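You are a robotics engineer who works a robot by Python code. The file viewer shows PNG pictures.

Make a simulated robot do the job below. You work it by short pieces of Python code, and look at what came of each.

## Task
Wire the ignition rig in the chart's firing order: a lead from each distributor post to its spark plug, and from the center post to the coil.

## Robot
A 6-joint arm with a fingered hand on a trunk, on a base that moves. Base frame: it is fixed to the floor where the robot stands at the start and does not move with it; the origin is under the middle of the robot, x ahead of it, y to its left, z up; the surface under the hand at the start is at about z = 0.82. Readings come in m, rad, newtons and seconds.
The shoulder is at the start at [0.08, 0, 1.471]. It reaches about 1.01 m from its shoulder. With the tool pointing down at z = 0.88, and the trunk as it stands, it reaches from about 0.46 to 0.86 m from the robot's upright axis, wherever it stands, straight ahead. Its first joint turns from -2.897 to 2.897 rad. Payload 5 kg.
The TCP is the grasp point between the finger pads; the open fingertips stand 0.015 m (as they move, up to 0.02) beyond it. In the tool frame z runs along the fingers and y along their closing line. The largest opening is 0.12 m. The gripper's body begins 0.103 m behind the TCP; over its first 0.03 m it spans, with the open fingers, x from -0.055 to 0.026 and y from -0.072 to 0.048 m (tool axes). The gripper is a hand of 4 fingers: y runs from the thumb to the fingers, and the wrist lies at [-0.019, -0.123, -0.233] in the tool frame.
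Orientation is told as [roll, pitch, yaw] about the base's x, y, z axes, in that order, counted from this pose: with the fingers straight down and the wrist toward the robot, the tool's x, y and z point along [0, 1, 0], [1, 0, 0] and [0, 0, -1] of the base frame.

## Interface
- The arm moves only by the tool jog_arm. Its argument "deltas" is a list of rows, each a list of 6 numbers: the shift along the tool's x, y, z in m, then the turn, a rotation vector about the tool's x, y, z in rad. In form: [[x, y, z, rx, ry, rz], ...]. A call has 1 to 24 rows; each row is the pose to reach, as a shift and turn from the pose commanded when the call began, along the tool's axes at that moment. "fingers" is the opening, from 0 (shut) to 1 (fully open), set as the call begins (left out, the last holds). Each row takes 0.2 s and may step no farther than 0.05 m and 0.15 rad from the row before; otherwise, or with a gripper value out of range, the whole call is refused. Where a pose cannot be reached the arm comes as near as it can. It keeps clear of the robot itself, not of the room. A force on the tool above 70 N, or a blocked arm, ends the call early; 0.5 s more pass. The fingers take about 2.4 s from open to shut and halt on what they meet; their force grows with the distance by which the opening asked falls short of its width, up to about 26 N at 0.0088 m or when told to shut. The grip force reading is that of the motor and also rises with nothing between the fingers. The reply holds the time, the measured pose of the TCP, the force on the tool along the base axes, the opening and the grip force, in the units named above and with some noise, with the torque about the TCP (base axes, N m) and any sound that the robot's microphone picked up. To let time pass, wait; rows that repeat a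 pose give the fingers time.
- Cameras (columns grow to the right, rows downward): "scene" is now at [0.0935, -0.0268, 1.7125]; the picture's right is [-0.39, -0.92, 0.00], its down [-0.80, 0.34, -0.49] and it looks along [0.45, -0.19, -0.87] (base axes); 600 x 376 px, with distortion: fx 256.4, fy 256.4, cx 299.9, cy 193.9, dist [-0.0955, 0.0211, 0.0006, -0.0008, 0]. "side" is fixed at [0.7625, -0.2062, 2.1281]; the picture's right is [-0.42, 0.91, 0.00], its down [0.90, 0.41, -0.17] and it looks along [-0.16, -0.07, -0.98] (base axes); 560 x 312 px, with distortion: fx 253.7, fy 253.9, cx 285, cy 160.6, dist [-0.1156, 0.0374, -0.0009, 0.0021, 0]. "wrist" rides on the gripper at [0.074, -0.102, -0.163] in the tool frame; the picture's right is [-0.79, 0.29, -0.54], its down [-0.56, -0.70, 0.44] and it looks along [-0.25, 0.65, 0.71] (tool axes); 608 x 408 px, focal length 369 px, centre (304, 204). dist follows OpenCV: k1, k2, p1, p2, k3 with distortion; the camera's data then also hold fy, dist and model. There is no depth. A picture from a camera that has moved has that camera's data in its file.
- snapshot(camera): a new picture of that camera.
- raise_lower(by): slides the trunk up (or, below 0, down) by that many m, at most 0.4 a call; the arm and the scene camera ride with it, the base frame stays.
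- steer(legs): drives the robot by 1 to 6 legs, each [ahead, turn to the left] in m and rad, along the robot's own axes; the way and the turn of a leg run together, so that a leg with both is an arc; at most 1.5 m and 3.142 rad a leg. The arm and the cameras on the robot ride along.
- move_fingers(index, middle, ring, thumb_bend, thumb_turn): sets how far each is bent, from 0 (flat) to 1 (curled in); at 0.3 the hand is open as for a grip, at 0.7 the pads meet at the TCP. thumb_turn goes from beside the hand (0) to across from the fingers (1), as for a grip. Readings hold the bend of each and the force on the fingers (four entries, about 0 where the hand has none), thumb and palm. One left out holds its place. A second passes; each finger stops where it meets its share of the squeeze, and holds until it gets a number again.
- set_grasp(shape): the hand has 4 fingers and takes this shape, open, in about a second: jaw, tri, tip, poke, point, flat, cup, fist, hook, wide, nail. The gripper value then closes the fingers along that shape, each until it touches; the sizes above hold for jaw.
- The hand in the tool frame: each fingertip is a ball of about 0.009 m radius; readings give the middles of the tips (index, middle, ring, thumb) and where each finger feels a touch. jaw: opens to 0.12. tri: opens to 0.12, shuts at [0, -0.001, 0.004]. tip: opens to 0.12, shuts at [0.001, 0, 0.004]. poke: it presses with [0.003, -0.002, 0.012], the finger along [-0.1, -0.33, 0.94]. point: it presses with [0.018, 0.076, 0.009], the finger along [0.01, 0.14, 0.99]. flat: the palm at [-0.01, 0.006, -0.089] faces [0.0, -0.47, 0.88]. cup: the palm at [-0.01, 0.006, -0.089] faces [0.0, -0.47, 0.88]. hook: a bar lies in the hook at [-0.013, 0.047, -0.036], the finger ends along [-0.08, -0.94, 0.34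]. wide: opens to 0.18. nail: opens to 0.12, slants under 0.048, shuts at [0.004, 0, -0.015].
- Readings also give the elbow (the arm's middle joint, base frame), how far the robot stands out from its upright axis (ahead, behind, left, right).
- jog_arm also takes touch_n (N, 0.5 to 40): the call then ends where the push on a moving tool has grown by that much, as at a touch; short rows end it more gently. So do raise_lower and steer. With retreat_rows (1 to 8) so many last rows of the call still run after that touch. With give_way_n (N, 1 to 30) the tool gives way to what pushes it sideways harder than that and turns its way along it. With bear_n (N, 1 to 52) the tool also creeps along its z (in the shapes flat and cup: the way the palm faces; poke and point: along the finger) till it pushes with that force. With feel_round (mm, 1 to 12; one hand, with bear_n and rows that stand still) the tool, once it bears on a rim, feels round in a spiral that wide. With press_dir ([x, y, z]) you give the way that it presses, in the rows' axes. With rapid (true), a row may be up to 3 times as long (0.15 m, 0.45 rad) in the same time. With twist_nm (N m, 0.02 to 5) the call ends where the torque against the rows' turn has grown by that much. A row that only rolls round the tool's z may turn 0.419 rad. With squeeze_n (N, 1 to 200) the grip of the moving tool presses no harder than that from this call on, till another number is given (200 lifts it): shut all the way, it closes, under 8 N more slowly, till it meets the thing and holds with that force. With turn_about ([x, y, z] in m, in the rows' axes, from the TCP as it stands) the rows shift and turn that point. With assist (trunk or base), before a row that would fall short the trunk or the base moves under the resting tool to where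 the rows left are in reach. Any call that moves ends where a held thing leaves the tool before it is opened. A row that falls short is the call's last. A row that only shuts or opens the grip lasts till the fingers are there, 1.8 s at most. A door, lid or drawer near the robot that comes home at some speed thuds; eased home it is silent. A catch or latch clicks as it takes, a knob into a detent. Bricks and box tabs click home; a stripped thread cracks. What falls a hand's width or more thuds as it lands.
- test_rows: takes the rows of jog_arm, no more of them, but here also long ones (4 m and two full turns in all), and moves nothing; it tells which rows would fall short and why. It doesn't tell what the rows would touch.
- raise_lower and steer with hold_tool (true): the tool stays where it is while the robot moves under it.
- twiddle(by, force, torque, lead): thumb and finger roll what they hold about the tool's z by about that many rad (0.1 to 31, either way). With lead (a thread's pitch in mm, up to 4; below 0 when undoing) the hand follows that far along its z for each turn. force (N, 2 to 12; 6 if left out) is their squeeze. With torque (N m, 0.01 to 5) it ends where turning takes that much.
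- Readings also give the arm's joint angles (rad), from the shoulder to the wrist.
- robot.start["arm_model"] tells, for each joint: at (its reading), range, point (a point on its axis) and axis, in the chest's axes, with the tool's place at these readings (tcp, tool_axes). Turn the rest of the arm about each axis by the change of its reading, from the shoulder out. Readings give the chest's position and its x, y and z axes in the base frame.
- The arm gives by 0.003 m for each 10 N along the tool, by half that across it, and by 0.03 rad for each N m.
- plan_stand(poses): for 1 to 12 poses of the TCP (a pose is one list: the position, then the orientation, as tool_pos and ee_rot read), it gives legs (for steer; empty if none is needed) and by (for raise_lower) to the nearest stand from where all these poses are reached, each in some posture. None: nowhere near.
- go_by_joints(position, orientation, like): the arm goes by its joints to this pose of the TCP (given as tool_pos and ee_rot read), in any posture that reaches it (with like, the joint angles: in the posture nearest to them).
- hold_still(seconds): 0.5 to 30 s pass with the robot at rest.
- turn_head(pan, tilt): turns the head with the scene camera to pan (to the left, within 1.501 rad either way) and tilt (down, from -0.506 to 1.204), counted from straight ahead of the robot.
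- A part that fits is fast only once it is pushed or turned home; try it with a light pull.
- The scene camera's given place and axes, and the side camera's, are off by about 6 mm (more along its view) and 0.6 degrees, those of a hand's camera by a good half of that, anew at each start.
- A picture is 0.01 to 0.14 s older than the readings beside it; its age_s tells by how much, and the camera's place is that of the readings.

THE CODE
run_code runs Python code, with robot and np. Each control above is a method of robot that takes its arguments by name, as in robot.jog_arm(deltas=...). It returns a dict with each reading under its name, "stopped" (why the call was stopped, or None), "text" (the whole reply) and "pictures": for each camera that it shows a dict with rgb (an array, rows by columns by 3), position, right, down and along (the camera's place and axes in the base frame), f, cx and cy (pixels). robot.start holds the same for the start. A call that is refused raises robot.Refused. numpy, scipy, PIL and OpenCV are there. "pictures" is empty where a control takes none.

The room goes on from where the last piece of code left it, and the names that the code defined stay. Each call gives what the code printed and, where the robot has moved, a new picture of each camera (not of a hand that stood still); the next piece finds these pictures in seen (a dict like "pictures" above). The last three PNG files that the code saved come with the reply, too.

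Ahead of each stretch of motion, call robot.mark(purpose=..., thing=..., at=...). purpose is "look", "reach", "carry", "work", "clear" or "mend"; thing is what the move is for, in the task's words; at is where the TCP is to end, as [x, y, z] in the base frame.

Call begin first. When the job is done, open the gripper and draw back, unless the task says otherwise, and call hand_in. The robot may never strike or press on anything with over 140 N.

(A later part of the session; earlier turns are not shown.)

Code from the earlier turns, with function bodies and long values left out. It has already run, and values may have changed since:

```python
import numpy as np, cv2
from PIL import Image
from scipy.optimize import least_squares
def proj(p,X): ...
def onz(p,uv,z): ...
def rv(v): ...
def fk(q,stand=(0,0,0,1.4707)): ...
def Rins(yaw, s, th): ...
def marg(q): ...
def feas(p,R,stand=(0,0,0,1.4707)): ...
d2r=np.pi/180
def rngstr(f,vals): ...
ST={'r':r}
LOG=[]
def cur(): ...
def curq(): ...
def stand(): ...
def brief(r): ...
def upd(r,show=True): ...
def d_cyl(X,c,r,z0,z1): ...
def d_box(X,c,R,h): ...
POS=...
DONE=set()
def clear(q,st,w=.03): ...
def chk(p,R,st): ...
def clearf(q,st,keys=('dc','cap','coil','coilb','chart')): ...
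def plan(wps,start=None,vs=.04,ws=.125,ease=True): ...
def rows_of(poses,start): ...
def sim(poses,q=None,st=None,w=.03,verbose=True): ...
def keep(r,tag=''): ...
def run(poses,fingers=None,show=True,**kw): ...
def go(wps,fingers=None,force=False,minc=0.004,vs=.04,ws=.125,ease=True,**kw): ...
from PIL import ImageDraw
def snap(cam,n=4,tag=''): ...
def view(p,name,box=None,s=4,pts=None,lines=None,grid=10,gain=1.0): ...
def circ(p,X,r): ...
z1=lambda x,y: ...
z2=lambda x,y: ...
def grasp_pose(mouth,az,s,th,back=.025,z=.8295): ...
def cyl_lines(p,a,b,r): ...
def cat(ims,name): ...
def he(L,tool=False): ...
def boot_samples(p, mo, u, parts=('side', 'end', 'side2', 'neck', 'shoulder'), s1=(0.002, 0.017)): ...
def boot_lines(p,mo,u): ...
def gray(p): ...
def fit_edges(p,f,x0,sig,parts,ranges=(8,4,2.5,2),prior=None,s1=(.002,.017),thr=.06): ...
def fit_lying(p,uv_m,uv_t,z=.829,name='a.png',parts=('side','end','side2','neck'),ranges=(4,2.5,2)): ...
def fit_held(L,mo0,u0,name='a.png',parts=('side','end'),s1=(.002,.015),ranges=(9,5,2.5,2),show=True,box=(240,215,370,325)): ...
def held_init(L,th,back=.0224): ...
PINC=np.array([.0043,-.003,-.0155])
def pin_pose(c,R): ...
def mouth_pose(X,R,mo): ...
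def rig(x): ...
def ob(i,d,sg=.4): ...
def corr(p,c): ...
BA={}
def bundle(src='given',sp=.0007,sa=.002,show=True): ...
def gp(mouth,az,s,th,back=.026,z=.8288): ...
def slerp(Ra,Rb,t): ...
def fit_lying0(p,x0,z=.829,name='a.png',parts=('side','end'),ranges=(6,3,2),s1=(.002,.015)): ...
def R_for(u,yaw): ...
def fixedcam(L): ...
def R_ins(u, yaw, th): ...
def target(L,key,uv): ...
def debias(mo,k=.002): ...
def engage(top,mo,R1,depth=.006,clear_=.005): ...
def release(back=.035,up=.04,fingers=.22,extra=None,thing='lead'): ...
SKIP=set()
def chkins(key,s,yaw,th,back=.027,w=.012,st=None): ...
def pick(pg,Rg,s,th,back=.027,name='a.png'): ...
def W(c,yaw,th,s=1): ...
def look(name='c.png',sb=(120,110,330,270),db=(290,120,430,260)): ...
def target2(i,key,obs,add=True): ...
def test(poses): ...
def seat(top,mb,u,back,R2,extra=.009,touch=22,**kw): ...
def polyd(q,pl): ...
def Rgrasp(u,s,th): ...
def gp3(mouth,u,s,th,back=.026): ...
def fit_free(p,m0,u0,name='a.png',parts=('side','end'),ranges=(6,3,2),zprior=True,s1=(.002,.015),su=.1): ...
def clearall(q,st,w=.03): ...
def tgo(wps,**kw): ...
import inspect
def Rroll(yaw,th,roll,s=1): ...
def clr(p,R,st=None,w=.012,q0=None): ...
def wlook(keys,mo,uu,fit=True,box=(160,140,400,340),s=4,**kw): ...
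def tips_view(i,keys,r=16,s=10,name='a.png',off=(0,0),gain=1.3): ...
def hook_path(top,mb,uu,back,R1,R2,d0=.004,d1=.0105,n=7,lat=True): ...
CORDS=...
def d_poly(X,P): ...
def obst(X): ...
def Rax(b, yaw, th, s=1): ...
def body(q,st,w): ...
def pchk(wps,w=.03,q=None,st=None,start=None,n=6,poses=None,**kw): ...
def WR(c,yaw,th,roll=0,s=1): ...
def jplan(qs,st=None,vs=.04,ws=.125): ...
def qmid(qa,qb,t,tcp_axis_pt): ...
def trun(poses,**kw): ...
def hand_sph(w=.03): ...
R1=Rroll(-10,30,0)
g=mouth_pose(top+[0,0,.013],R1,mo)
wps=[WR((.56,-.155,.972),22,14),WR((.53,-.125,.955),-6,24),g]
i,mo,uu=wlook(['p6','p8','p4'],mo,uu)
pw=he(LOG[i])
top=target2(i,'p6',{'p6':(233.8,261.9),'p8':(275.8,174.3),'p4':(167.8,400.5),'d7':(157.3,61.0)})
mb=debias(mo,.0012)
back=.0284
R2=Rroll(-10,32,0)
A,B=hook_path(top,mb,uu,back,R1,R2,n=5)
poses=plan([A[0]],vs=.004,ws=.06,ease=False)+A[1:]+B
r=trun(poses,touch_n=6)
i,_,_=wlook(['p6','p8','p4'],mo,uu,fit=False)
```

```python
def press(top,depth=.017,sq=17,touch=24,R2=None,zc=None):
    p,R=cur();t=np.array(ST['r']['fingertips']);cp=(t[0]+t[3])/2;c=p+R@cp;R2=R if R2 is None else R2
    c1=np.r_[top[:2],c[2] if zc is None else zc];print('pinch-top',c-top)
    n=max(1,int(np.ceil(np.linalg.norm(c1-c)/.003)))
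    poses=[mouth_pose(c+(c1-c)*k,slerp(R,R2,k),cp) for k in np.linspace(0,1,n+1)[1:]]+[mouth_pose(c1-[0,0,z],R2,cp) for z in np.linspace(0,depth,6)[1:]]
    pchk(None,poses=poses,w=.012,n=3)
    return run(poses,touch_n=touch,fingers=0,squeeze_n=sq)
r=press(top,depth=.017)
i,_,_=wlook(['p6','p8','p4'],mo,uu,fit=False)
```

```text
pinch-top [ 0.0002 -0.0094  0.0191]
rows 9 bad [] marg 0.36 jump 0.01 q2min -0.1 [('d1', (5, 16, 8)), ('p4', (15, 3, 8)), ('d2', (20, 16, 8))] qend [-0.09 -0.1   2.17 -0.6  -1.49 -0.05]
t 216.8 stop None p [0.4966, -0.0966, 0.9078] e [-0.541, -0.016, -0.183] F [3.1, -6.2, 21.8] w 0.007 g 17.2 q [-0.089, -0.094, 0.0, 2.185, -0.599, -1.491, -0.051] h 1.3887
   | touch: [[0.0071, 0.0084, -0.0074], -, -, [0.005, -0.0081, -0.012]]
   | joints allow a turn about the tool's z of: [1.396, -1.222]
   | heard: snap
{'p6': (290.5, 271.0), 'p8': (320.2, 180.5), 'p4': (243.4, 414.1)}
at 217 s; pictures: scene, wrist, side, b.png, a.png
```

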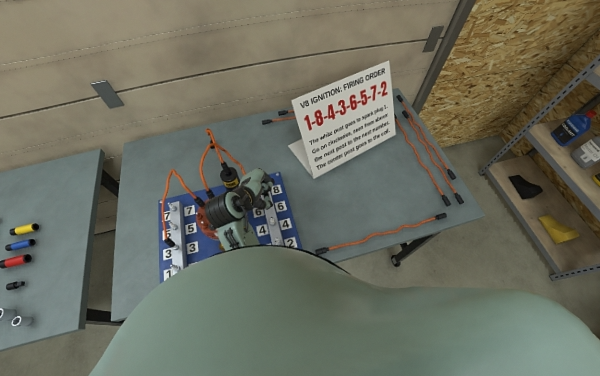

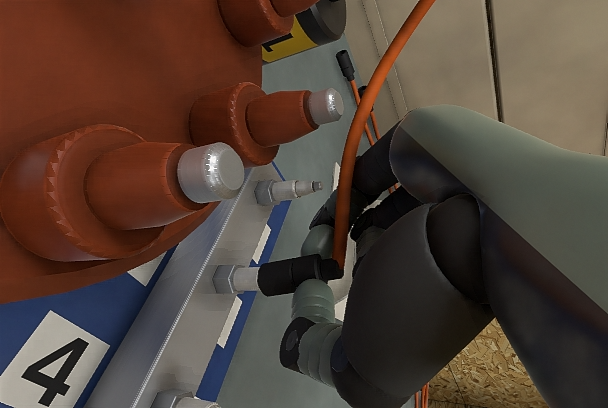

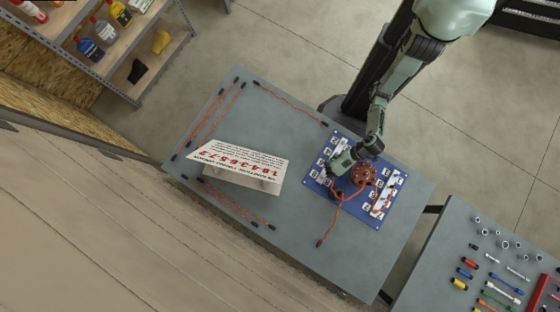

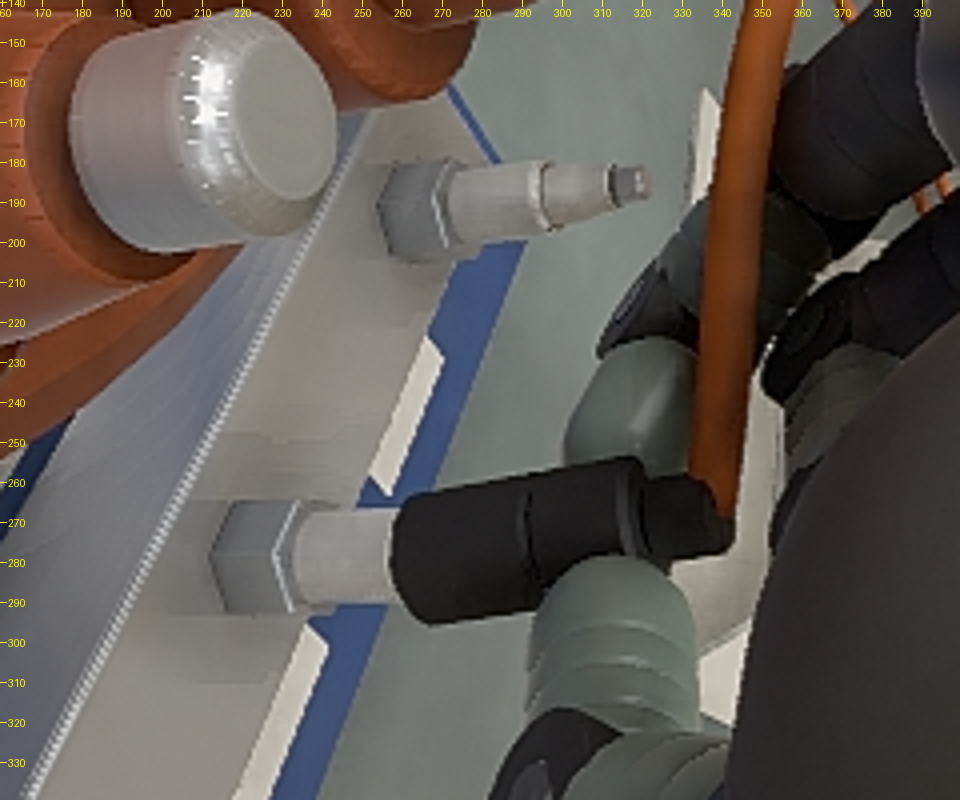

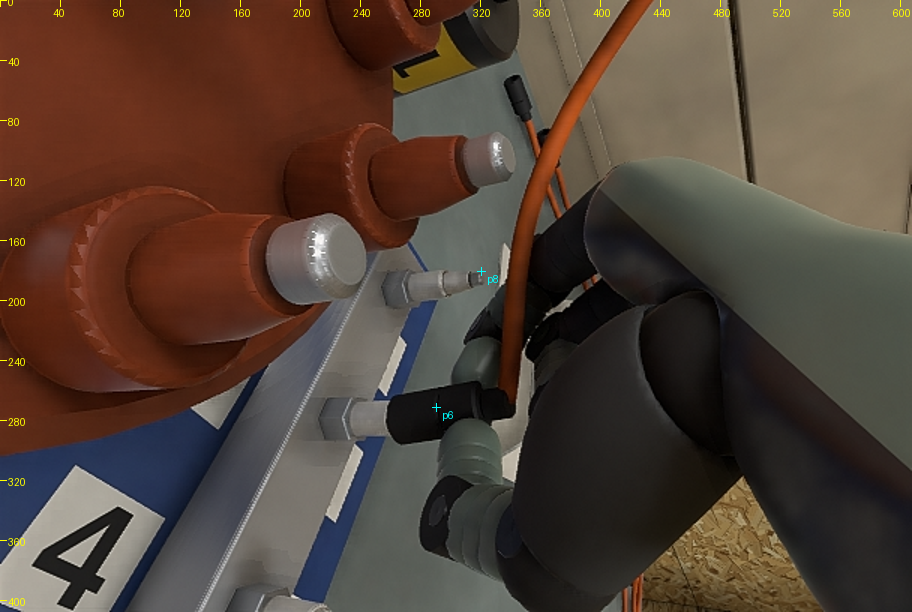

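```python
DONE.add('p6');SKIP.clear()
import cv2
for j in range(8): print(j,LOG[j]['cam'],LOG[j]['t'],LOG[j]['tag'])
def rect(L,x0,x1,y0,y1,z=.825,res=.001,gain=1.2):
    cam=fixedcam(L) if L['cam']!='wrist' else he(L)
    xs=np.arange(x1,x0,-res);ys=np.arange(y1,y0,-res);X,Y=np.meshgrid(xs,ys,indexing='ij')
    U=proj(cam,np.c_[X.ravel(),Y.ravel(),np.full(X.size,z)]).reshape(*X.shape,2).astype(np.float32)
    im=cv2.remap(np.asarray(L['p']['rgb']).astype(np.float32),U[...,0],U[...,1],cv2.INTER_CUBIC)
    im=Image.fromarray(np.clip(im*gain,0,255).astype(np.uint8));d=ImageDraw.Draw(im)
    for x in np.arange(np.ceil(x0*10),x1*10)/10: d.line([(0,(x1-x)/res),(8,(x1-x)/res)],fill='yellow');d.text((10,(x1-x)/res-5),'%.1f'%x,fill='yellow')
    for y in np.arange(np.ceil(y0*10),y1*10)/10: d.line([((y1-y)/res,0),((y1-y)/res,8)],fill='yellow');d.text(((y1-y)/res-8,10),'%.1f'%y,fill='yellow')
    return im
js=[j for j in range(8) if LOG[j]['cam']=='side'][0];jc=[j for j in range(8) if LOG[j]['cam']=='scene'][0]
rect(LOG[js],.15,1.08,-.92,.5).save('a.png');rect(LOG[jc],.15,1.08,-.92,.5).save('b.png')
```

```text
0 scene 0 start
1 side 0 start
2 wrist 0 start
3 scene 3.6 
4 side 3.6 
5 wrist 3.6 
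6 wrist 6.2 Agrasp
7 wrist 7.3 Agrasp2
at 217 s; pictures: a.png, b.png
```

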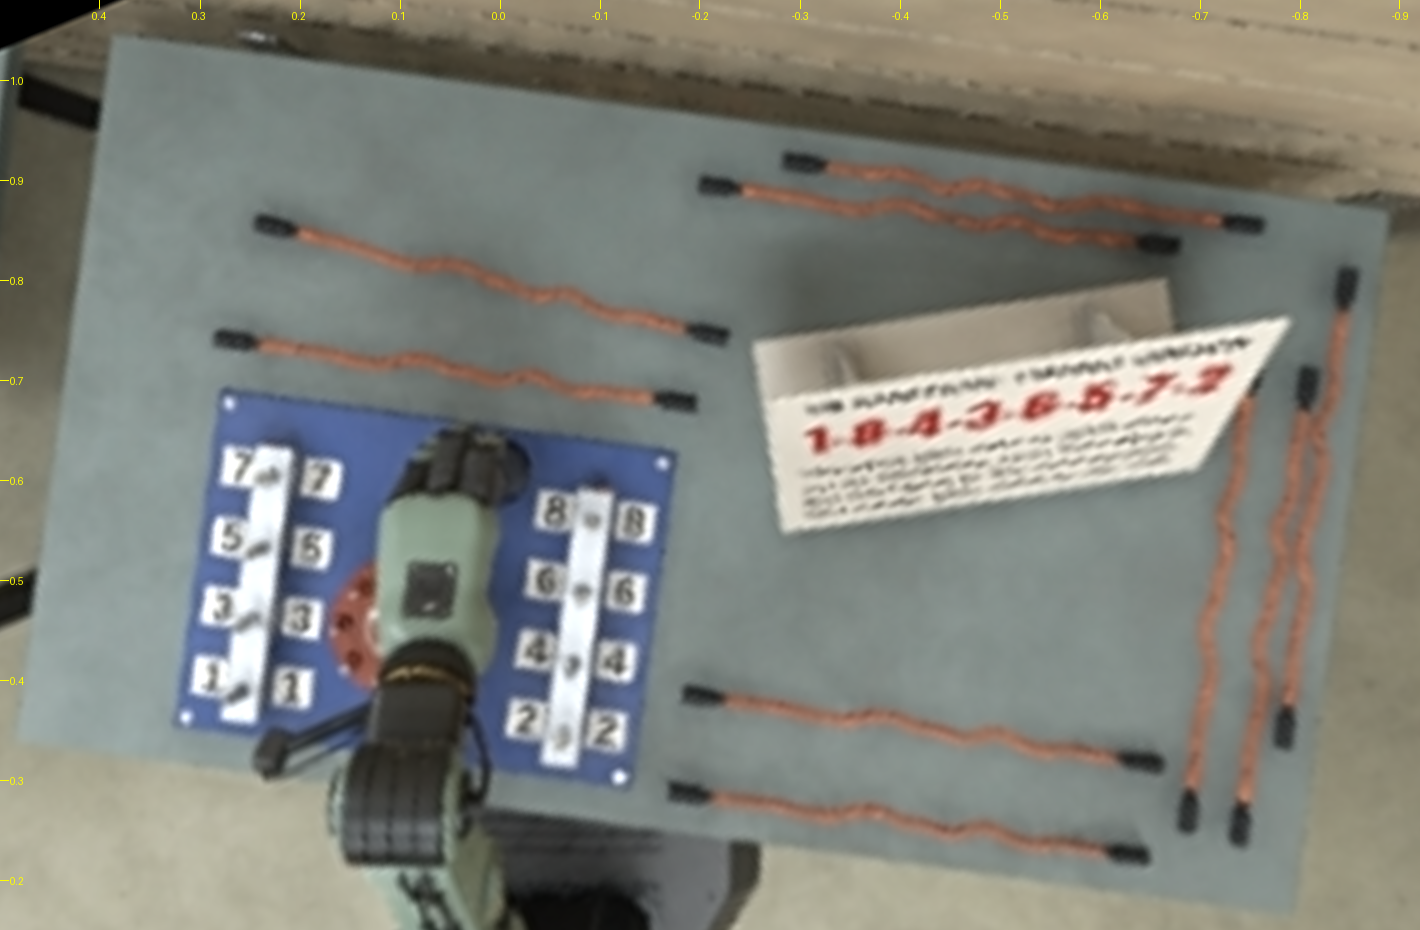

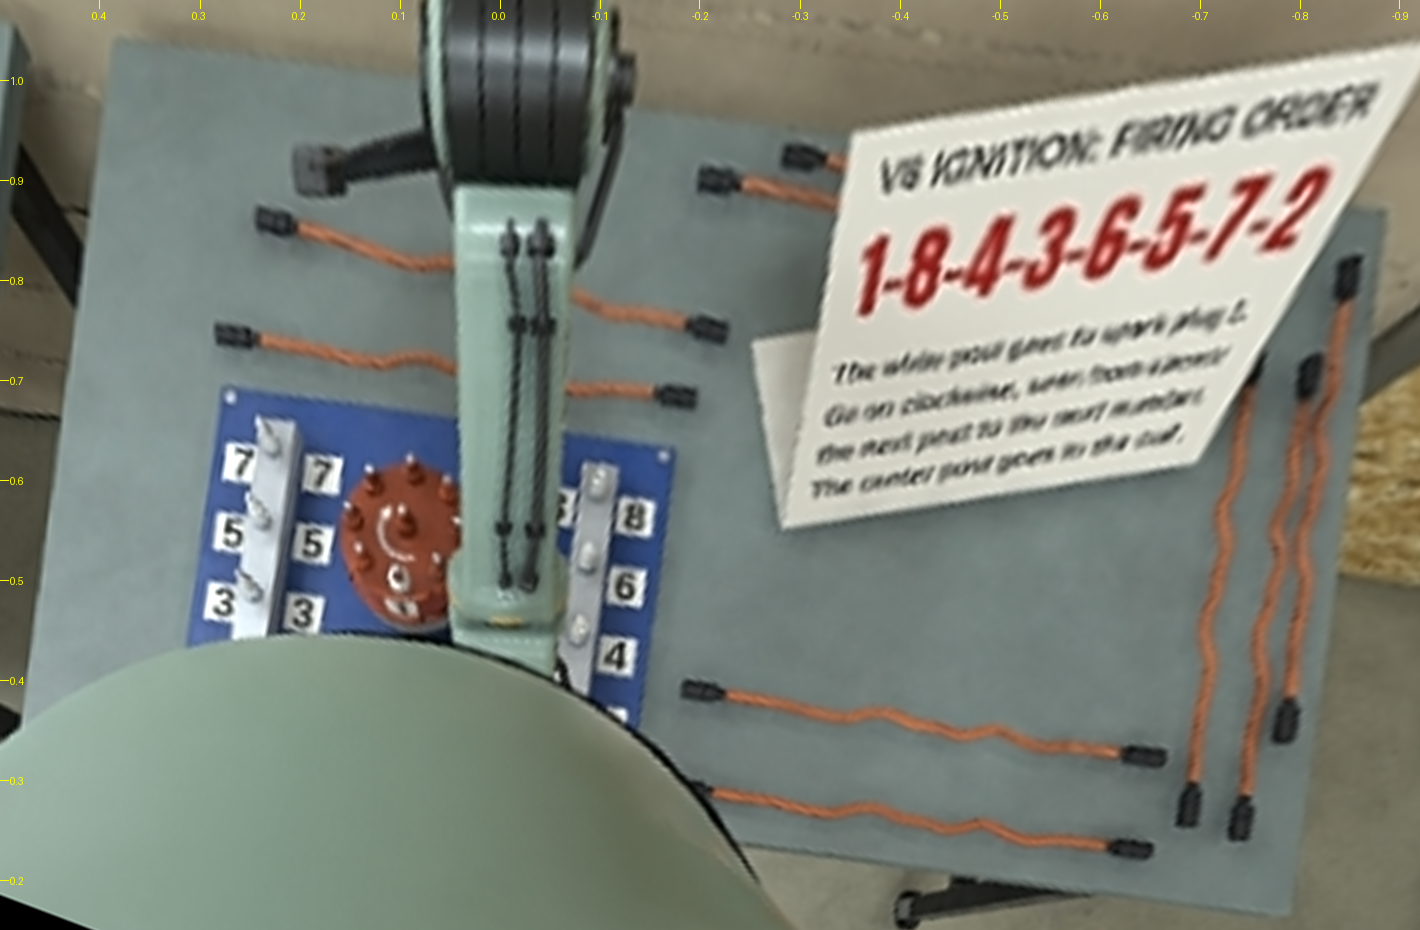

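```python
L=LOG[js];cam=fixedcam(L);rgb=np.asarray(L['p']['rgb']).astype(np.float32)
def trace(a,b,L=L):
    cam=fixedcam(L);rgb=np.asarray(L['p']['rgb']).astype(np.float32)
    a=np.array(a);b=np.array(b);d=(b-a)/np.linalg.norm(b-a);n=np.array([-d[1],d[0]]);s=np.linspace(0,1,100);t=np.arange(-.014,.0141,.001)
    P=a+s[:,None,None]*(b-a)+t[None,:,None]*n
    U=proj(cam,np.c_[P.reshape(-1,2),np.full(P.size//2,.825)]).reshape(100,-1,2).astype(np.float32)
    im=cv2.remap(rgb,U[...,0],U[...,1],cv2.INTER_CUBIC);w=np.clip(im[...,0]-im[...,1]-15,0,None)**2
    y=(w*t).sum(1)/(w.sum(1)+1e-6);y-=np.polyval(np.polyfit(s,y,1),s);return y
ends={'A':((.736,.24),(.682,-.153)),'B':((.85,.2),(.752,-.186)),'C':((.382,-.225),(.322,-.617)),'D':((.284,-.213),(.229,-.605)),'H':((.892,-.242),(.838,-.636)),'I':((.915,-.328),(.859,-.722)),
'E':((.292,-.693),(.68,-.746)),'F':((.28,-.743),(.671,-.805)),'G':((.375,-.787),(.769,-.842))}
T={k:trace(*v) for k,v in ends.items()};ref=(T['A']+T['B']+T['C'])/3
for k,y in T.items(): print(k,'same',np.corrcoef(y,ref)[0,1].round(2),'reversed',np.corrcoef(-y[::-1],ref)[0,1].round(2))
```

```text
A same 1.0 reversed 0.42
B same 0.99 reversed 0.41
C same 0.99 reversed 0.39
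D same 0.99 reversed 0.39
H same 0.98 reversed 0.41
I same 0.45 reversed 0.96
E same 0.96 reversed 0.47
F same 0.79 reversed 0.35
G same 0.96 reversed 0.35
at 217 s; pictures: none, as the robot has not moved
```

```python
p,R=cur();c0=p+R@PINC
robot.mark(purpose='clear',thing='lead on spark plug 6',at=[.45,-.17,1.04])
rel=[(p+[0,-.001,.0015],R),(p+[0,-.002,.003],R),(p+[0,-.003,.008],R)]
poses=rel+plan([WR(c0+[-.002,-.008,.04],-8,28),WR((.45,-.16,1.05),5,12)],start=rel[-1],vs=.03)
SKIP.update({'p6','cC'});pchk(None,poses=poses);SKIP.clear()
r=trun(poses,fingers=.24)
i=snap('wrist',1);view(LOG[i]['p'],'a.png',(0,0,608,408),1.5,grid=40)
i1,i2=look(sb=(150,90,330,270),db=(280,130,410,260))
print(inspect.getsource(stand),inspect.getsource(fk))
```

```text
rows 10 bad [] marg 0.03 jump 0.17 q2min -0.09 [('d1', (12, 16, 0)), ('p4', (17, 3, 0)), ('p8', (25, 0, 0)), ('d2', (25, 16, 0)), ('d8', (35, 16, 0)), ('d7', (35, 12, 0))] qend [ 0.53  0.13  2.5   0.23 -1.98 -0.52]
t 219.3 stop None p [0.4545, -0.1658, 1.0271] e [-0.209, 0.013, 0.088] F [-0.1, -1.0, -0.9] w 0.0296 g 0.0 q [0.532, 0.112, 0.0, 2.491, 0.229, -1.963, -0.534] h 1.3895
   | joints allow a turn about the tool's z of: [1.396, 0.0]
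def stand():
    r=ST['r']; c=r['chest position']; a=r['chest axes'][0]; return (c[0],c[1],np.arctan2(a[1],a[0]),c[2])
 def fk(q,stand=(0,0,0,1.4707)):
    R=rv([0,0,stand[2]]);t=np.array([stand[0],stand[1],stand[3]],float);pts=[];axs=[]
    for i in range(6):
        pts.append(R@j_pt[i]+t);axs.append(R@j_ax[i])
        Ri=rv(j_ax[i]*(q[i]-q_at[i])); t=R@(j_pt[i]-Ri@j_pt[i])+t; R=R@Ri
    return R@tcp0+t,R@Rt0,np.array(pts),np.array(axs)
at 219 s; pictures: scene, wrist, side, a.png, c.png
```

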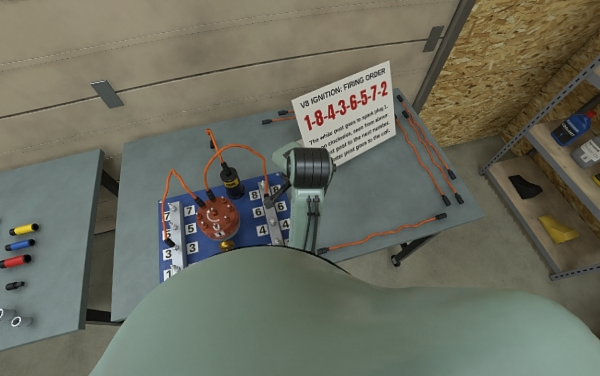

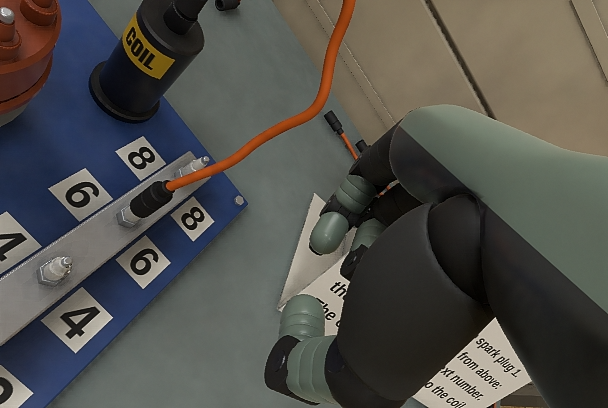

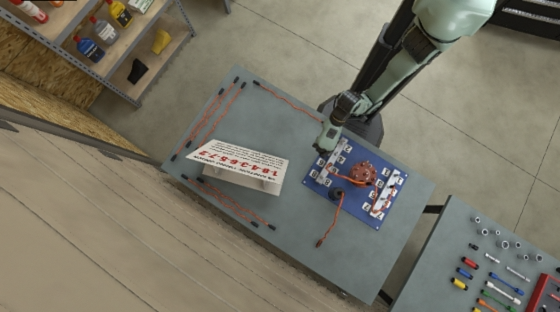

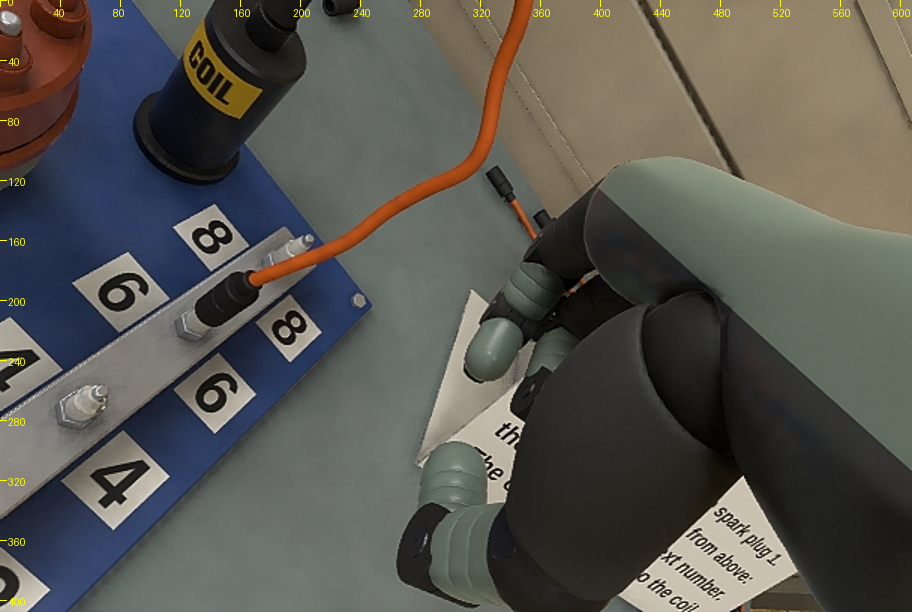

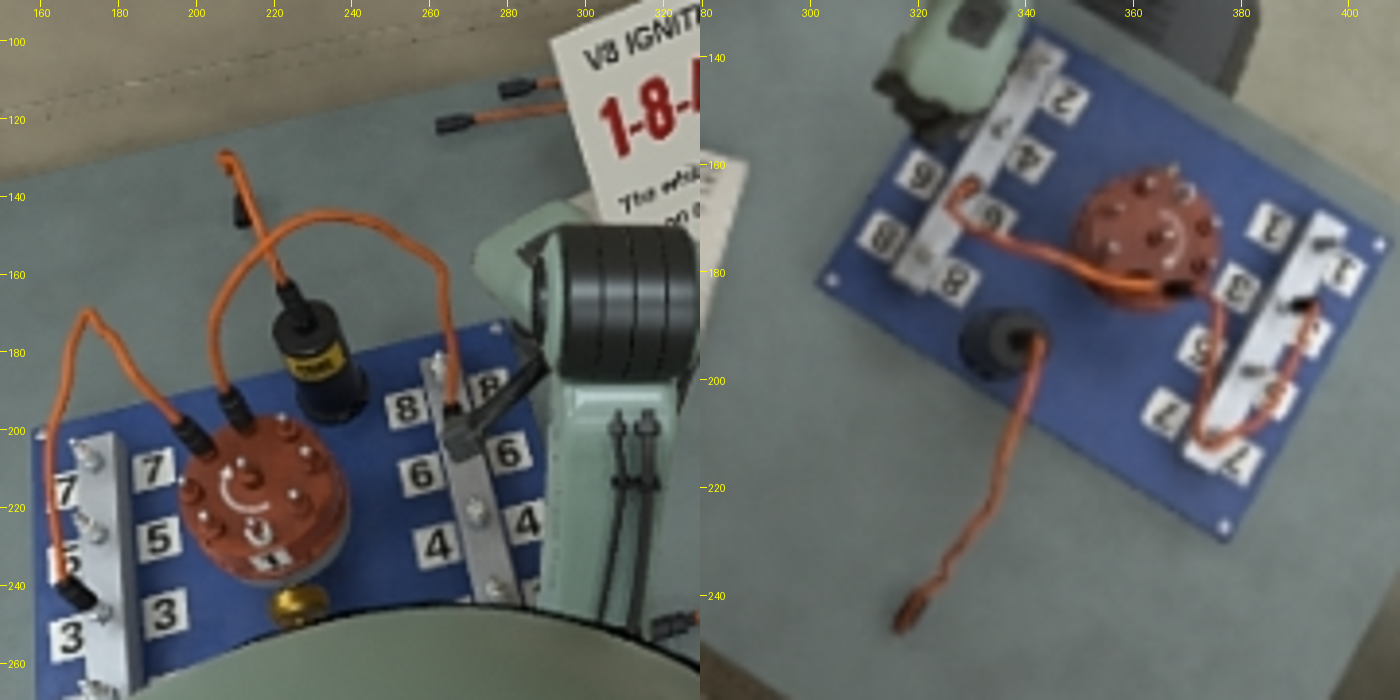

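```python
i1=snap('scene',3);i2=snap('side',3);S,D=fixedcam(LOG[i1]),fixedcam(LOG[i2])
from scipy.interpolate import splprep,splev
from scipy.ndimage import distance_transform_edt,map_coordinates
def orange(L):
    a=np.asarray(L['p']['rgb']).astype(float);return (a[...,0]-a[...,1]>28)&(a[...,0]>1.22*a[...,1])&(a[...,1]>1.15*a[...,2])
def polyres(U,P):
    return d_poly(np.c_[U,np.zeros(len(U))],np.c_[np.array(P,float),np.zeros(len(P))])
def fitcord(a,b,views,init,Lc=.395,n=14):
    # a,b fixed ends; views: (cam, pixel polyline); init: rough 3D polyline
    I=np.array([a]+list(init)+[b],float);s=np.r_[0,np.cumsum(np.linalg.norm(np.diff(I,axis=0),axis=1))]
    X0=np.c_[[np.interp(np.linspace(0,s[-1],n),s,I[:,k]) for k in range(3)]].T
    def res(x):
        X=np.vstack([a,x.reshape(-1,3),b]);e=[(np.linalg.norm(np.diff(X,axis=0),axis=1)-Lc/(n-1))/.002,(np.diff(X,2,axis=0)/.008).ravel()]
        for cam,P in views:
            U=proj(cam,X);e+= [polyres(U[1:-1],P)/1.,polyres(np.array(P,float),U)/1.5]
        return np.concatenate(e)
    r=least_squares(res,X0[1:-1].ravel(),x_scale=.01);X=np.vstack([a,r.x.reshape(-1,3),b]);print('cost',round(r.cost,1));return X
nk=lambda k:np.array(POS[k])+[0,0,.024]
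CC=fitcord(nk('d6'),nk('p6'),[(S,[(208,189),(204.5,178),(206,167),(212,157),(222,148),(233,144.5),(245,146.5),(256,153),(263,158),(264.5,170),(265,183),(266,193)]),
 (D,[(364,183),(358,182.5),(351,181),(344,176.5),(336,174),(329,171),(326,167),(329,164.5)])],[(.53,.06,1.08),(.54,0,1.13),(.54,-.08,1.08),(.53,-.11,1.0)])
print(CC.round(3))
CA=fitcord(nk('d3'),nk('p3'),[(S,[(196,198),(188,189),(180,180),(175,171),(172,169),(167,178),(164,195),(162,210),(163.5,225),(165,238)]),
 (D,[(371,183),(375,187),(376,196),(374,205),(373.5,210),(377,211.5),(383,207),(388,200),(391,192),(393,187)])],CORDS['A'][1:-1])
print(CA.round(3))
CB=fitcord(nk('coil'),np.array([.887,.022,.83]),[(S,[(222.5,162),(218,150),(213,139),(208,130),(206.5,129),(209,135)]),
 (D,[(342,193),(341,200),(337,210),(334.5,221),(329,230),(325,237),(320,241),(316.5,246)])],CORDS['B'][1:-1])
print(CB.round(3));CORDS.update(A=CA,B=CB,C=CC)
```

```text
cost 11.9
[[ 0.528  0.069  1.009]
 [ 0.54   0.064  1.037]
 [ 0.549  0.054  1.065]
 [ 0.558  0.036  1.088]
 [ 0.565  0.012  1.105]
 [ 0.568 -0.017  1.114]
 [ 0.567 -0.047  1.11 ]
 [ 0.564 -0.072  1.093]
 [ 0.559 -0.091  1.069]
 [ 0.549 -0.106  1.044]
 [ 0.537 -0.105  1.015]
 [ 0.525 -0.099  0.987]
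 [ 0.512 -0.093  0.959]
 [ 0.499 -0.086  0.932]]
cost 13.3
[[0.519 0.103 1.009]
 [0.531 0.111 1.036]
 [0.55  0.12  1.058]
 [0.577 0.128 1.067]
 [0.603 0.137 1.058]
 [0.621 0.149 1.037]
 [0.627 0.165 1.013]
 [0.623 0.183 0.989]
 [0.608 0.2   0.969]
 [0.586 0.215 0.955]
 [0.56  0.226 0.945]
 [0.53  0.231 0.938]
 [0.5   0.234 0.934]
 [0.47  0.235 0.932]]
cost 4.4
[[0.611 0.002 1.004]
 [0.635 0.005 1.023]
 [0.662 0.006 1.036]
 [0.692 0.008 1.041]
 [0.721 0.012 1.037]
 [0.747 0.017 1.024]
 [0.77  0.019 1.005]
 [0.791 0.02  0.982]
 [0.809 0.022 0.958]
 [0.825 0.024 0.933]
 [0.841 0.023 0.907]
 [0.857 0.02  0.882]
 [0.872 0.02  0.856]
 [0.887 0.022 0.83 ]]
at 219 s; pictures: none, as the robot has not moved
```

```python
for j in range(len(LOG)-1,110,-1):
    if LOG[j]['cam']=='wrist' and 204<LOG[j]['t']<206: jb=j;break
pw=he(LOG[jb]);a=onz(pw,(195,196),.829);b_=onz(pw,(211,153),.829)
mB,uB=fit_free(pw,a,a-b_,name='a.png',ranges=(6,3,2),su=.15,parts=('side','side2','neck'))
view(LOG[i2]['p'],'b.png',(300,228,335,258),18,grid=5,lines=boot_lines(D,mB,uB),gain=1.3)
def mkst(d,hd,h): return (d*np.cos(hd*d2r),d*np.sin(hd*d2r),hd*d2r,h)
cB=mB-.0255*uB;cB[2]=.829;azB=np.arctan2(uB[1],uB[0])/d2r
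SKIP.clear()
for d,hd in [(.2,-35),(.24,-40),(.26,-50)]:
  for h in (1.36,1.44):
    st=mkst(d,hd,h);print(d,hd,h)
    for th in (68,80,90):
        print('   B',th,clr(*WR(cB,azB-90,th-90),st=st,w=.033))
    print('   H',clr(*WR((.8965,-.2245,.829),-7,7),st=st,w=.033))
    print('   I',clr(*WR((.917,-.308,.829),-10,27),st=st,w=.033))
```

```text
mouth [0.8554 0.0331 0.8289] az 172.2 pitch 0.1 (25, 30, 0.2)
0.2 -35 1.36
   B 68 None
   B 80 None
   B 90 ([('cC', (-6, 34)), ('cB', (-4, 25)), ('table', (-2, 24))], 0.62, 0.83)
   H ([('table', (-2, 24)), ('chart', (15, 29)), ('door', (20, 1))], 0.85, 0.45)
   I ([('door', (-13, 1)), ('table', (-2, 24)), ('chart', (15, 30))], 0.93, 0.54)
0.2 -35 1.44
   B 68 None
   B 80 None
   B 90 None
   H ([('table', (-2, 24)), ('chart', (11, 28)), ('door', (20, 1))], 1.08, 0.45)
   I ([('door', (-13, 1)), ('table', (-2, 24)), ('chart', (11, 29))], 0.82, 0.58)
0.24 -40 1.36
   B 68 None
   B 80 None
   B 90 ([('cB', (-4, 25)), ('table', (-2, 24)), ('cC', (5, 34))], 0.65, 0.78)
   H ([('table', (-2, 24)), ('chart', (6, 29)), ('door', (20, 1))], 0.81, 0.4)
   I ([('door', (-13, 1)), ('table', (-2, 24)), ('chart', (5, 30))], 0.87, 0.49)
0.24 -40 1.44
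   B 68 None
   B 80 None
   B 90 None
   H ([('table', (-2, 24)), ('chart', (4, 28)), ('door', (20, 1))], 1.04, 0.39)
   I ([('door', (-13, 1)), ('table', (-2, 24)), ('chart', (1, 30))], 0.93, 0.51)
0.26 -50 1.36
   B 68 None
   B 80 None
   B 90 None
   H ([('chart', (-6, 29)), ('table', (-2, 24)), ('door', (20, 1))], 0.84, 0.48)
   I ([('door', (-13, 1)), ('chart', (-10, 31)), ('table', (-2, 24))], 0.87, 0.58)
0.26 -50 1.44
   B 68 None
   B 80 None
   B 90 None
   H ([('chart', (-7, 29)), ('table', (-2, 24)), ('door', (20, 1))], 1.02, 0.48)
   I ([('chart', (-13, 30)), ('door', (-13, 1)), ('table', (-2, 24))], 0.74, 0.62)
at 219 s; pictures: a.png, b.png
```

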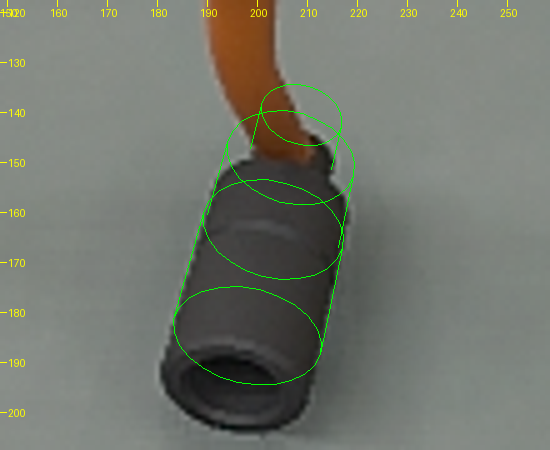

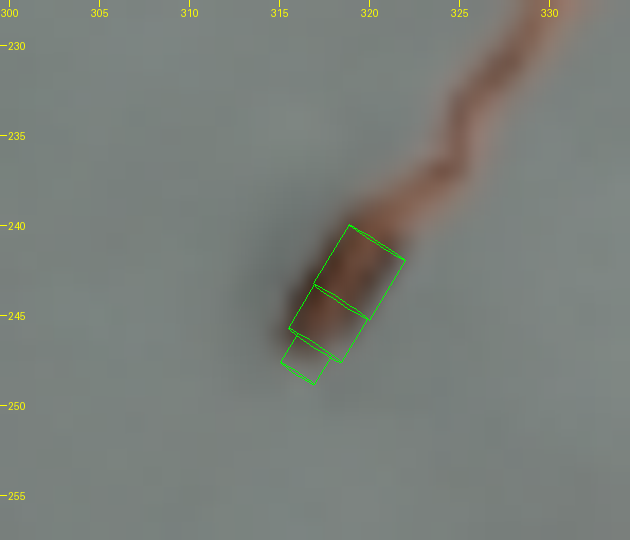

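```python
lines=[]
for z in (0.3,.82):
    lines.append(proj(D,np.array([[-.1,-.1,z],[.1,-.1,z],[.1,.1,z],[-.1,.1,z],[-.1,-.1,z]])))
lines.append(proj(D,np.array([[0,0,.2],[0,0,1.3]])))
lines.append(proj(D,np.array([[.285+.137*y,y,.82] for y in np.linspace(-.8,.45,12)])))
view(LOG[i2]['p'],'a.png',(290,0,460,170),6,grid=10,lines=lines,gain=1.8)
print(robot.plan_stand(poses=[list(WR(cB,85,0)[0])+[0,0,85*d2r]]))
```

```text
{'stopped': None, 'text': 'legs: [[0.0, -0.321], [0.2372, 0.0], [0.0, 0.321]]\nby: -0.2', 'legs': [[0.0, -0.321], [0.2372, 0.0], [0.0, 0.321]], 'by': -0.2, 'pictures': {}}
at 219 s; pictures: scene, wrist, side, a.png
```

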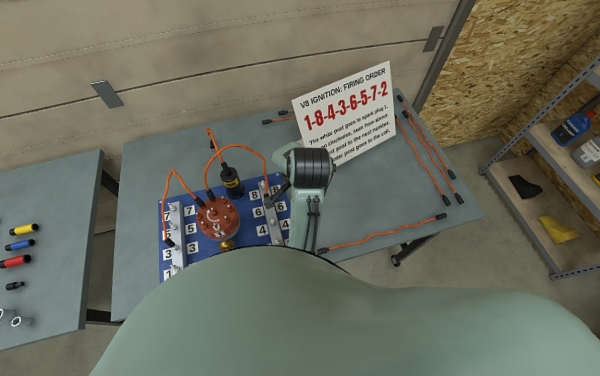

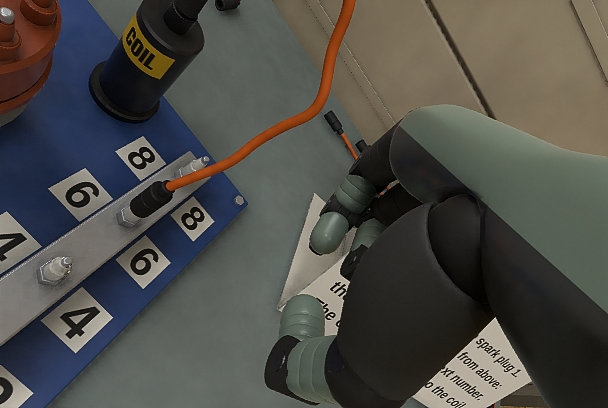

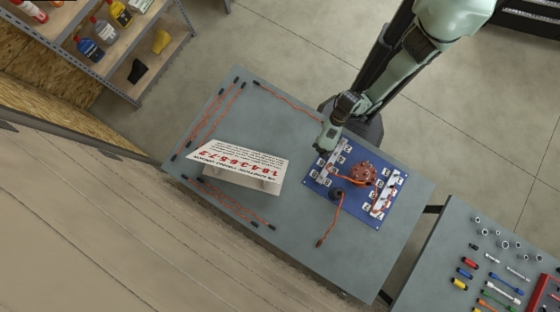

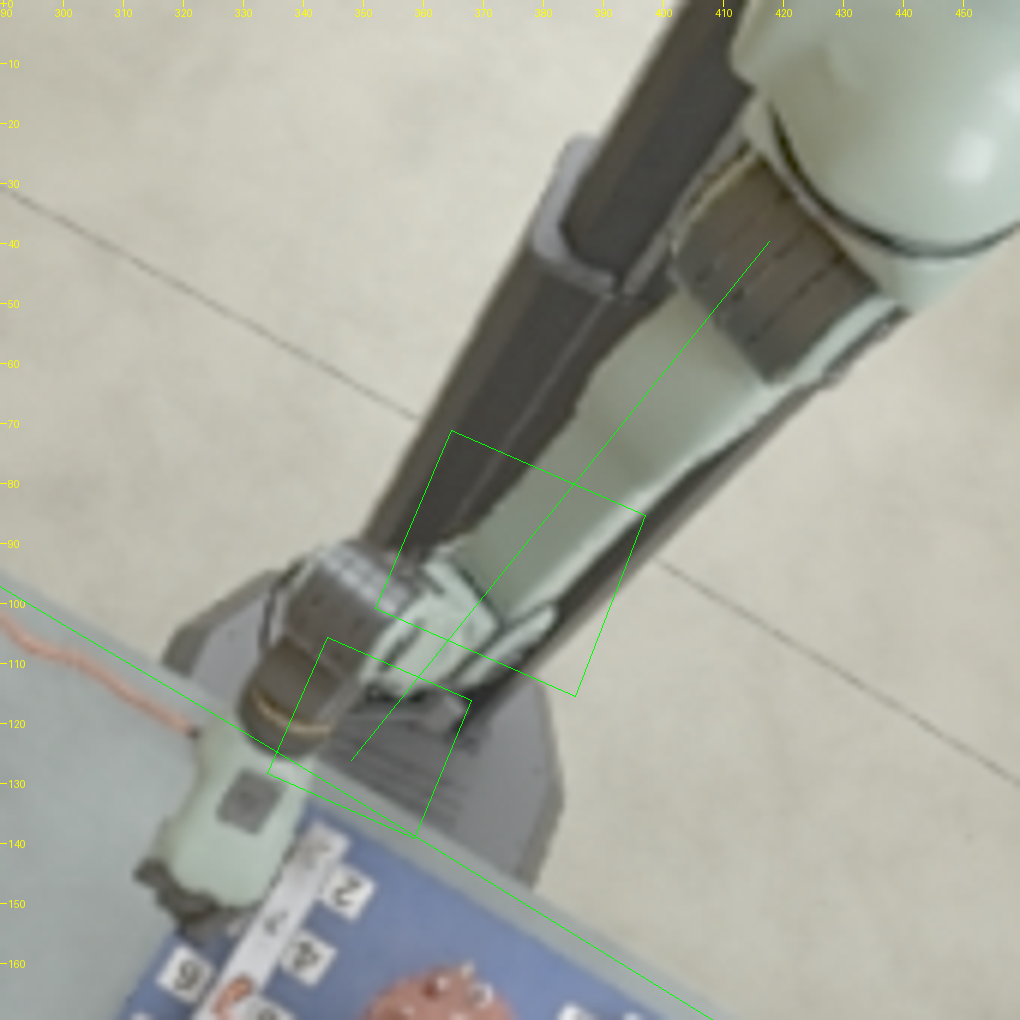

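```python
js_=[j for j in range(len(LOG)) if LOG[j]['cam']=='side']
print([(j,LOG[j]['t'],np.round(LOG[j]['tp'],2).tolist()) for j in js_][::3])
def box3(x0,x1,y0,y1,z): return proj(D,np.array([[x0,y0,z],[x1,y0,z],[x1,y1,z],[x0,y1,z],[x0,y0,z]]))
ims=[]
sel=[js_[0],max(js_,key=lambda j:LOG[j]['tp'][1]),min(js_,key=lambda j:LOG[j]['tp'][1])]
for j in sel:
    a=np.asarray(LOG[j]['p']['rgb']).astype(float);q=dict(LOG[j]['p']);q['rgb']=255*(a/255)**.55
    ims.append(view(q,None,(310,10,440,160),4.5,grid=10,gain=1.0))
cat(ims,'a.png')
for uv in [(349,90),(378,40),(378,112),(420,70)]:
    print(uv,[onz(D,uv,z).round(3).tolist() for z in (.3,.6,.9,1.2)])
```

```text
[(1, 0, [0.6, -0.0, 1.12]), (20, 26.9, [0.74, 0.43, 1.17]), (46, 93.8, [0.52, 0.08, 1.08]), (55, 107.0, [0.54, 0.1, 1.01]), (65, 118.0, [0.5, 0.09, 1.07]), (72, 123.0, [0.57, 0.1, 1.15]), (85, 143.9, [0.47, 0.29, 1.08]), (97, 168.0, [0.55, 0.08, 1.02]), (106, 182.8, [0.79, 0.01, 0.85]), (115, 197.2, [0.79, -0.0, 0.83]), (130, 209.1, [0.57, -0.17, 0.97]), (141, 219.3, [0.45, -0.17, 1.03])]
(349, 90) [[-0.238, -0.113, 0.3], [-0.074, -0.128, 0.6], [0.091, -0.144, 0.9], [0.256, -0.159, 1.2]]
(378, 40) [[-0.765, -0.056, 0.3], [-0.514, -0.081, 0.6], [-0.263, -0.106, 0.9], [-0.012, -0.13, 1.2]]
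(378, 112) [[-0.166, 0.159, 0.3], [-0.014, 0.099, 0.6], [0.139, 0.039, 0.9], [0.292, -0.022, 1.2]]
(420, 70) [[-0.661, 0.353, 0.3], [-0.427, 0.261, 0.6], [-0.193, 0.169, 0.9], [0.041, 0.077, 1.2]]
at 219 s; pictures: a.png
```

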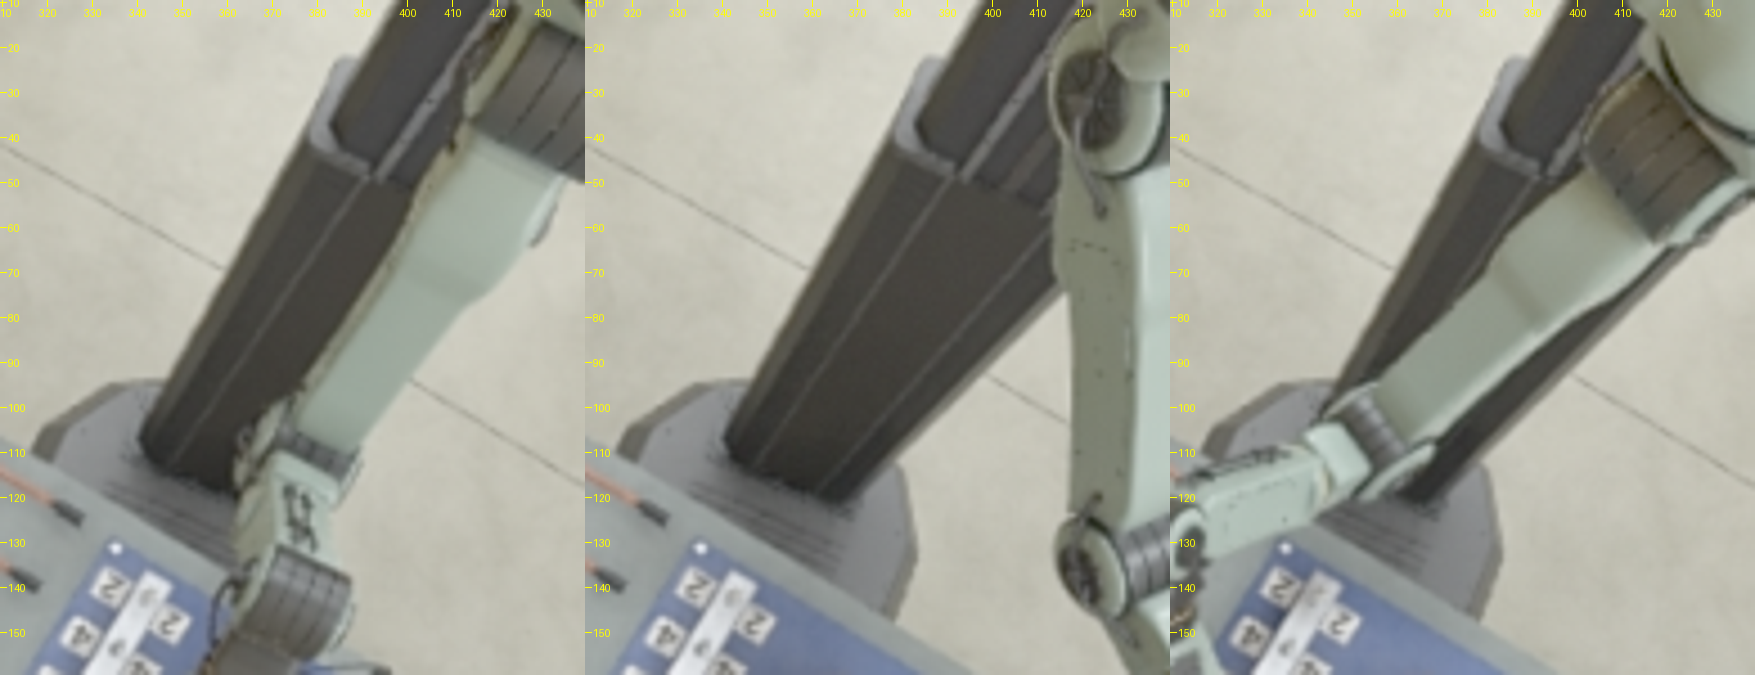

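```python
for z in (.1,.2,.3,.36,.45): print(z,[onz(D,uv,z).round(3).tolist()[:2] for uv in [(341.5,110.5),(347.5,114),(361.5,119.5),(366.5,121),(383,131),(317,109)]])
for z in (.8,.9,1.0,1.1,1.2): print(z,[onz(D,uv,z).round(3).tolist()[:2] for uv in [(379,40),(382,44),(392.5,49.5),(413,57.5),(385,23)]])
```

```text
0.1 [[-0.145, -0.092], [-0.138, -0.034], [-0.144, 0.093], [-0.15, 0.137], [-0.128, 0.297], [-0.069, -0.286]]
0.2 [[-0.101, -0.097], [-0.094, -0.042], [-0.099, 0.078], [-0.105, 0.12], [-0.084, 0.272], [-0.028, -0.282]]
0.3 [[-0.056, -0.103], [-0.049, -0.051], [-0.054, 0.063], [-0.06, 0.103], [-0.04, 0.247], [0.013, -0.278]]
0.36 [[-0.029, -0.106], [-0.022, -0.056], [-0.027, 0.055], [-0.033, 0.093], [-0.014, 0.232], [0.037, -0.276]]
0.45 [[0.012, -0.112], [0.018, -0.064], [0.013, 0.041], [0.008, 0.077], [0.026, 0.21], [0.075, -0.272]]
0.8 [[-0.349, -0.092], [-0.331, -0.066], [-0.325, 0.004], [-0.331, 0.135], [-0.482, -0.098]]
0.9 [[-0.265, -0.101], [-0.249, -0.077], [-0.243, -0.012], [-0.248, 0.11], [-0.388, -0.106]]
1.0 [[-0.181, -0.109], [-0.166, -0.087], [-0.161, -0.028], [-0.166, 0.084], [-0.294, -0.114]]
1.1 [[-0.098, -0.118], [-0.084, -0.098], [-0.079, -0.044], [-0.083, 0.058], [-0.2, -0.123]]
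1.2 [[-0.014, -0.127], [-0.001, -0.109], [0.004, -0.059], [-0.001, 0.032], [-0.106, -0.131]]
at 219 s; pictures: none, as the robot has not moved
```

```python
mB=np.array([.849,.034,.829]);uB=np.array([np.cos(172*d2r),np.sin(172*d2r),0]);cB=mB-.0255*uB
for d,hd in [(.25,-33),(.27,-38),(.24,-27)]:
  for h in (1.35,1.42):
    st=mkst(d,hd,h);print(d,hd,h)
    for th in (70,78,86):
        print('   B',th,clr(*WR(cB,82,th-90),st=st,w=.033))
    print('   H',clr(*WR((.8965,-.2245,.829),-7,10),st=st,w=.033))
SKIP.update({'dc','cB'})
top=np.array(POS['dc']);u9=np.array([np.sin(85*d2r),0,np.cos(85*d2r)]);m9=PINC+.0255*u9
for d,hd,h in [(.25,-33,1.55),(.15,-33,1.5)]:
    st=mkst(d,hd,h)
    for yaw in (110,120,130,140):
        print(d,yaw,clr(*mouth_pose(top+[0,0,-.002],Rroll(yaw,50,0),m9),st=st),clr(*WR(top+[0,0,.007],yaw,42),st=st))
SKIP.clear()
```

```text
0.25 -33 1.35
   B 70 None
   B 78 ([('table', (-2, 24)), ('cB', (0, 25)), ('cC', (0, 34))], 0.47, 0.79)
   B 86 ([('cC', (-24, 34)), ('table', (-2, 24)), ('cB', (0, 25))], 0.48, 0.67)
   H ([('table', (-2, 24)), ('door', (20, 1)), ('chart', (22, 29))], 0.75, 0.33)
0.25 -33 1.42
   B 70 None
   B 78 None
   B 86 ([('table', (-2, 24)), ('cB', (0, 25)), ('cC', (19, 34))], 0.66, 0.72)
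   H ([('table', (-2, 24)), ('chart', (19, 29)), ('door', (20, 1))], 0.94, 0.31)
0.27 -38 1.35
   B 70 None
   B 78 ([('table', (-2, 24)), ('cB', (0, 25)), ('door', (17, 15))], 0.53, 0.82)
   B 86 ([('cC', (-4, 34)), ('table', (-2, 24)), ('cB', (0, 25))], 0.53, 0.7)
   H ([('table', (-2, 24)), ('chart', (13, 30)), ('door', (20, 1))], 0.74, 0.33)
0.27 -38 1.42
   B 70 None
   B 78 None
   B 86 ([('table', (-2, 24)), ('cB', (0, 25)), ('cC', (40, 34))], 0.58, 0.75)
   H ([('table', (-2, 24)), ('chart', (11, 29)), ('door', (20, 1))], 0.93, 0.31)
0.24 -27 1.35
   B 70 ([('door', (-11, 15)), ('table', (-1, 24)), ('cB', (0, 25))], 0.44, 0.9)
   B 78 ([('cC', (-20, 34)), ('table', (-2, 24)), ('cB', (0, 25))], 0.4, 0.74)
   B 86 ([('cC', (-44, 34)), ('table', (-2, 24)), ('cB', (0, 25))], 0.42, 0.63)
   H ([('table', (-2, 24)), ('door', (20, 1)), ('p6', (29, 34))], 0.76, 0.31)
0.24 -27 1.42
   B 70 None
   B 78 ([('table', (-2, 24)), ('cB', (0, 25)), ('door', (17, 15))], 0.36, 0.85)
   B 86 ([('cC', (-5, 34)), ('table', (-2, 24)), ('cB', (0, 25))], 0.61, 0.66)
   H ([('table', (-2, 24)), ('cC', (19, 33)), ('door', (20, 1))], 0.95, 0.29)
0.25 110 ([('d3', (12, 24)), ('d6', (12, 25)), ('cC', (14, 25))], 0.36, -0.58) ([('d8', (13, 0)), ('d7', (14, 3)), ('d5', (17, 3))], 0.35, -0.55)
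0.25 120 ([('d6', (10, 19)), ('cC', (12, 19)), ('d3', (15, 24))], 0.38, -0.53) ([('d8', (13, 0)), ('d5', (14, 3)), ('d7', (17, 3))], 0.37, -0.51)
0.25 130 ([('d6', (6, 19)), ('cC', (8, 19)), ('d3', (18, 24))], 0.42, -0.47) ([('d5', (12, 3)), ('d8', (15, 0)), ('d6', (16, 19))], 0.41, -0.44)
0.25 140 ([('d6', (1, 3)), ('cC', (4, 3)), ('d3', (15, 25))], 0.46, -0.39) ([('d6', (11, 19)), ('d5', (11, 3)), ('d1', (14, 0))], 0.46, -0.37)
0.15 110 ([('d3', (12, 24)), ('d6', (12, 25)), ('cC', (14, 25))], 0.3, -0.42) ([('d8', (13, 0)), ('d7', (14, 3)), ('d5', (17, 3))], 0.29, -0.39)
0.15 120 ([('d6', (10, 19)), ('cC', (12, 19)), ('d3', (15, 24))], 0.35, -0.35) ([('d8', (13, 0)), ('d5', (14, 3)), ('d7', (17, 3))], 0.34, -0.32)
0.15 130 ([('d6', (6, 19)), ('cC', (8, 19)), ('d3', (18, 24))], 0.4, -0.27) ([('d5', (12, 3)), ('d8', (15, 0)), ('d6', (16, 19))], 0.33, -0.25)
0.15 140 ([('d6', (1, 3)), ('cC', (4, 3)), ('d3', (15, 25))], 0.25, -0.19) ([('d6', (11, 19)), ('d5', (11, 3)), ('d1', (14, 0))], 0.18, -0.17)
at 219 s; pictures: none, as the robot has not moved
```

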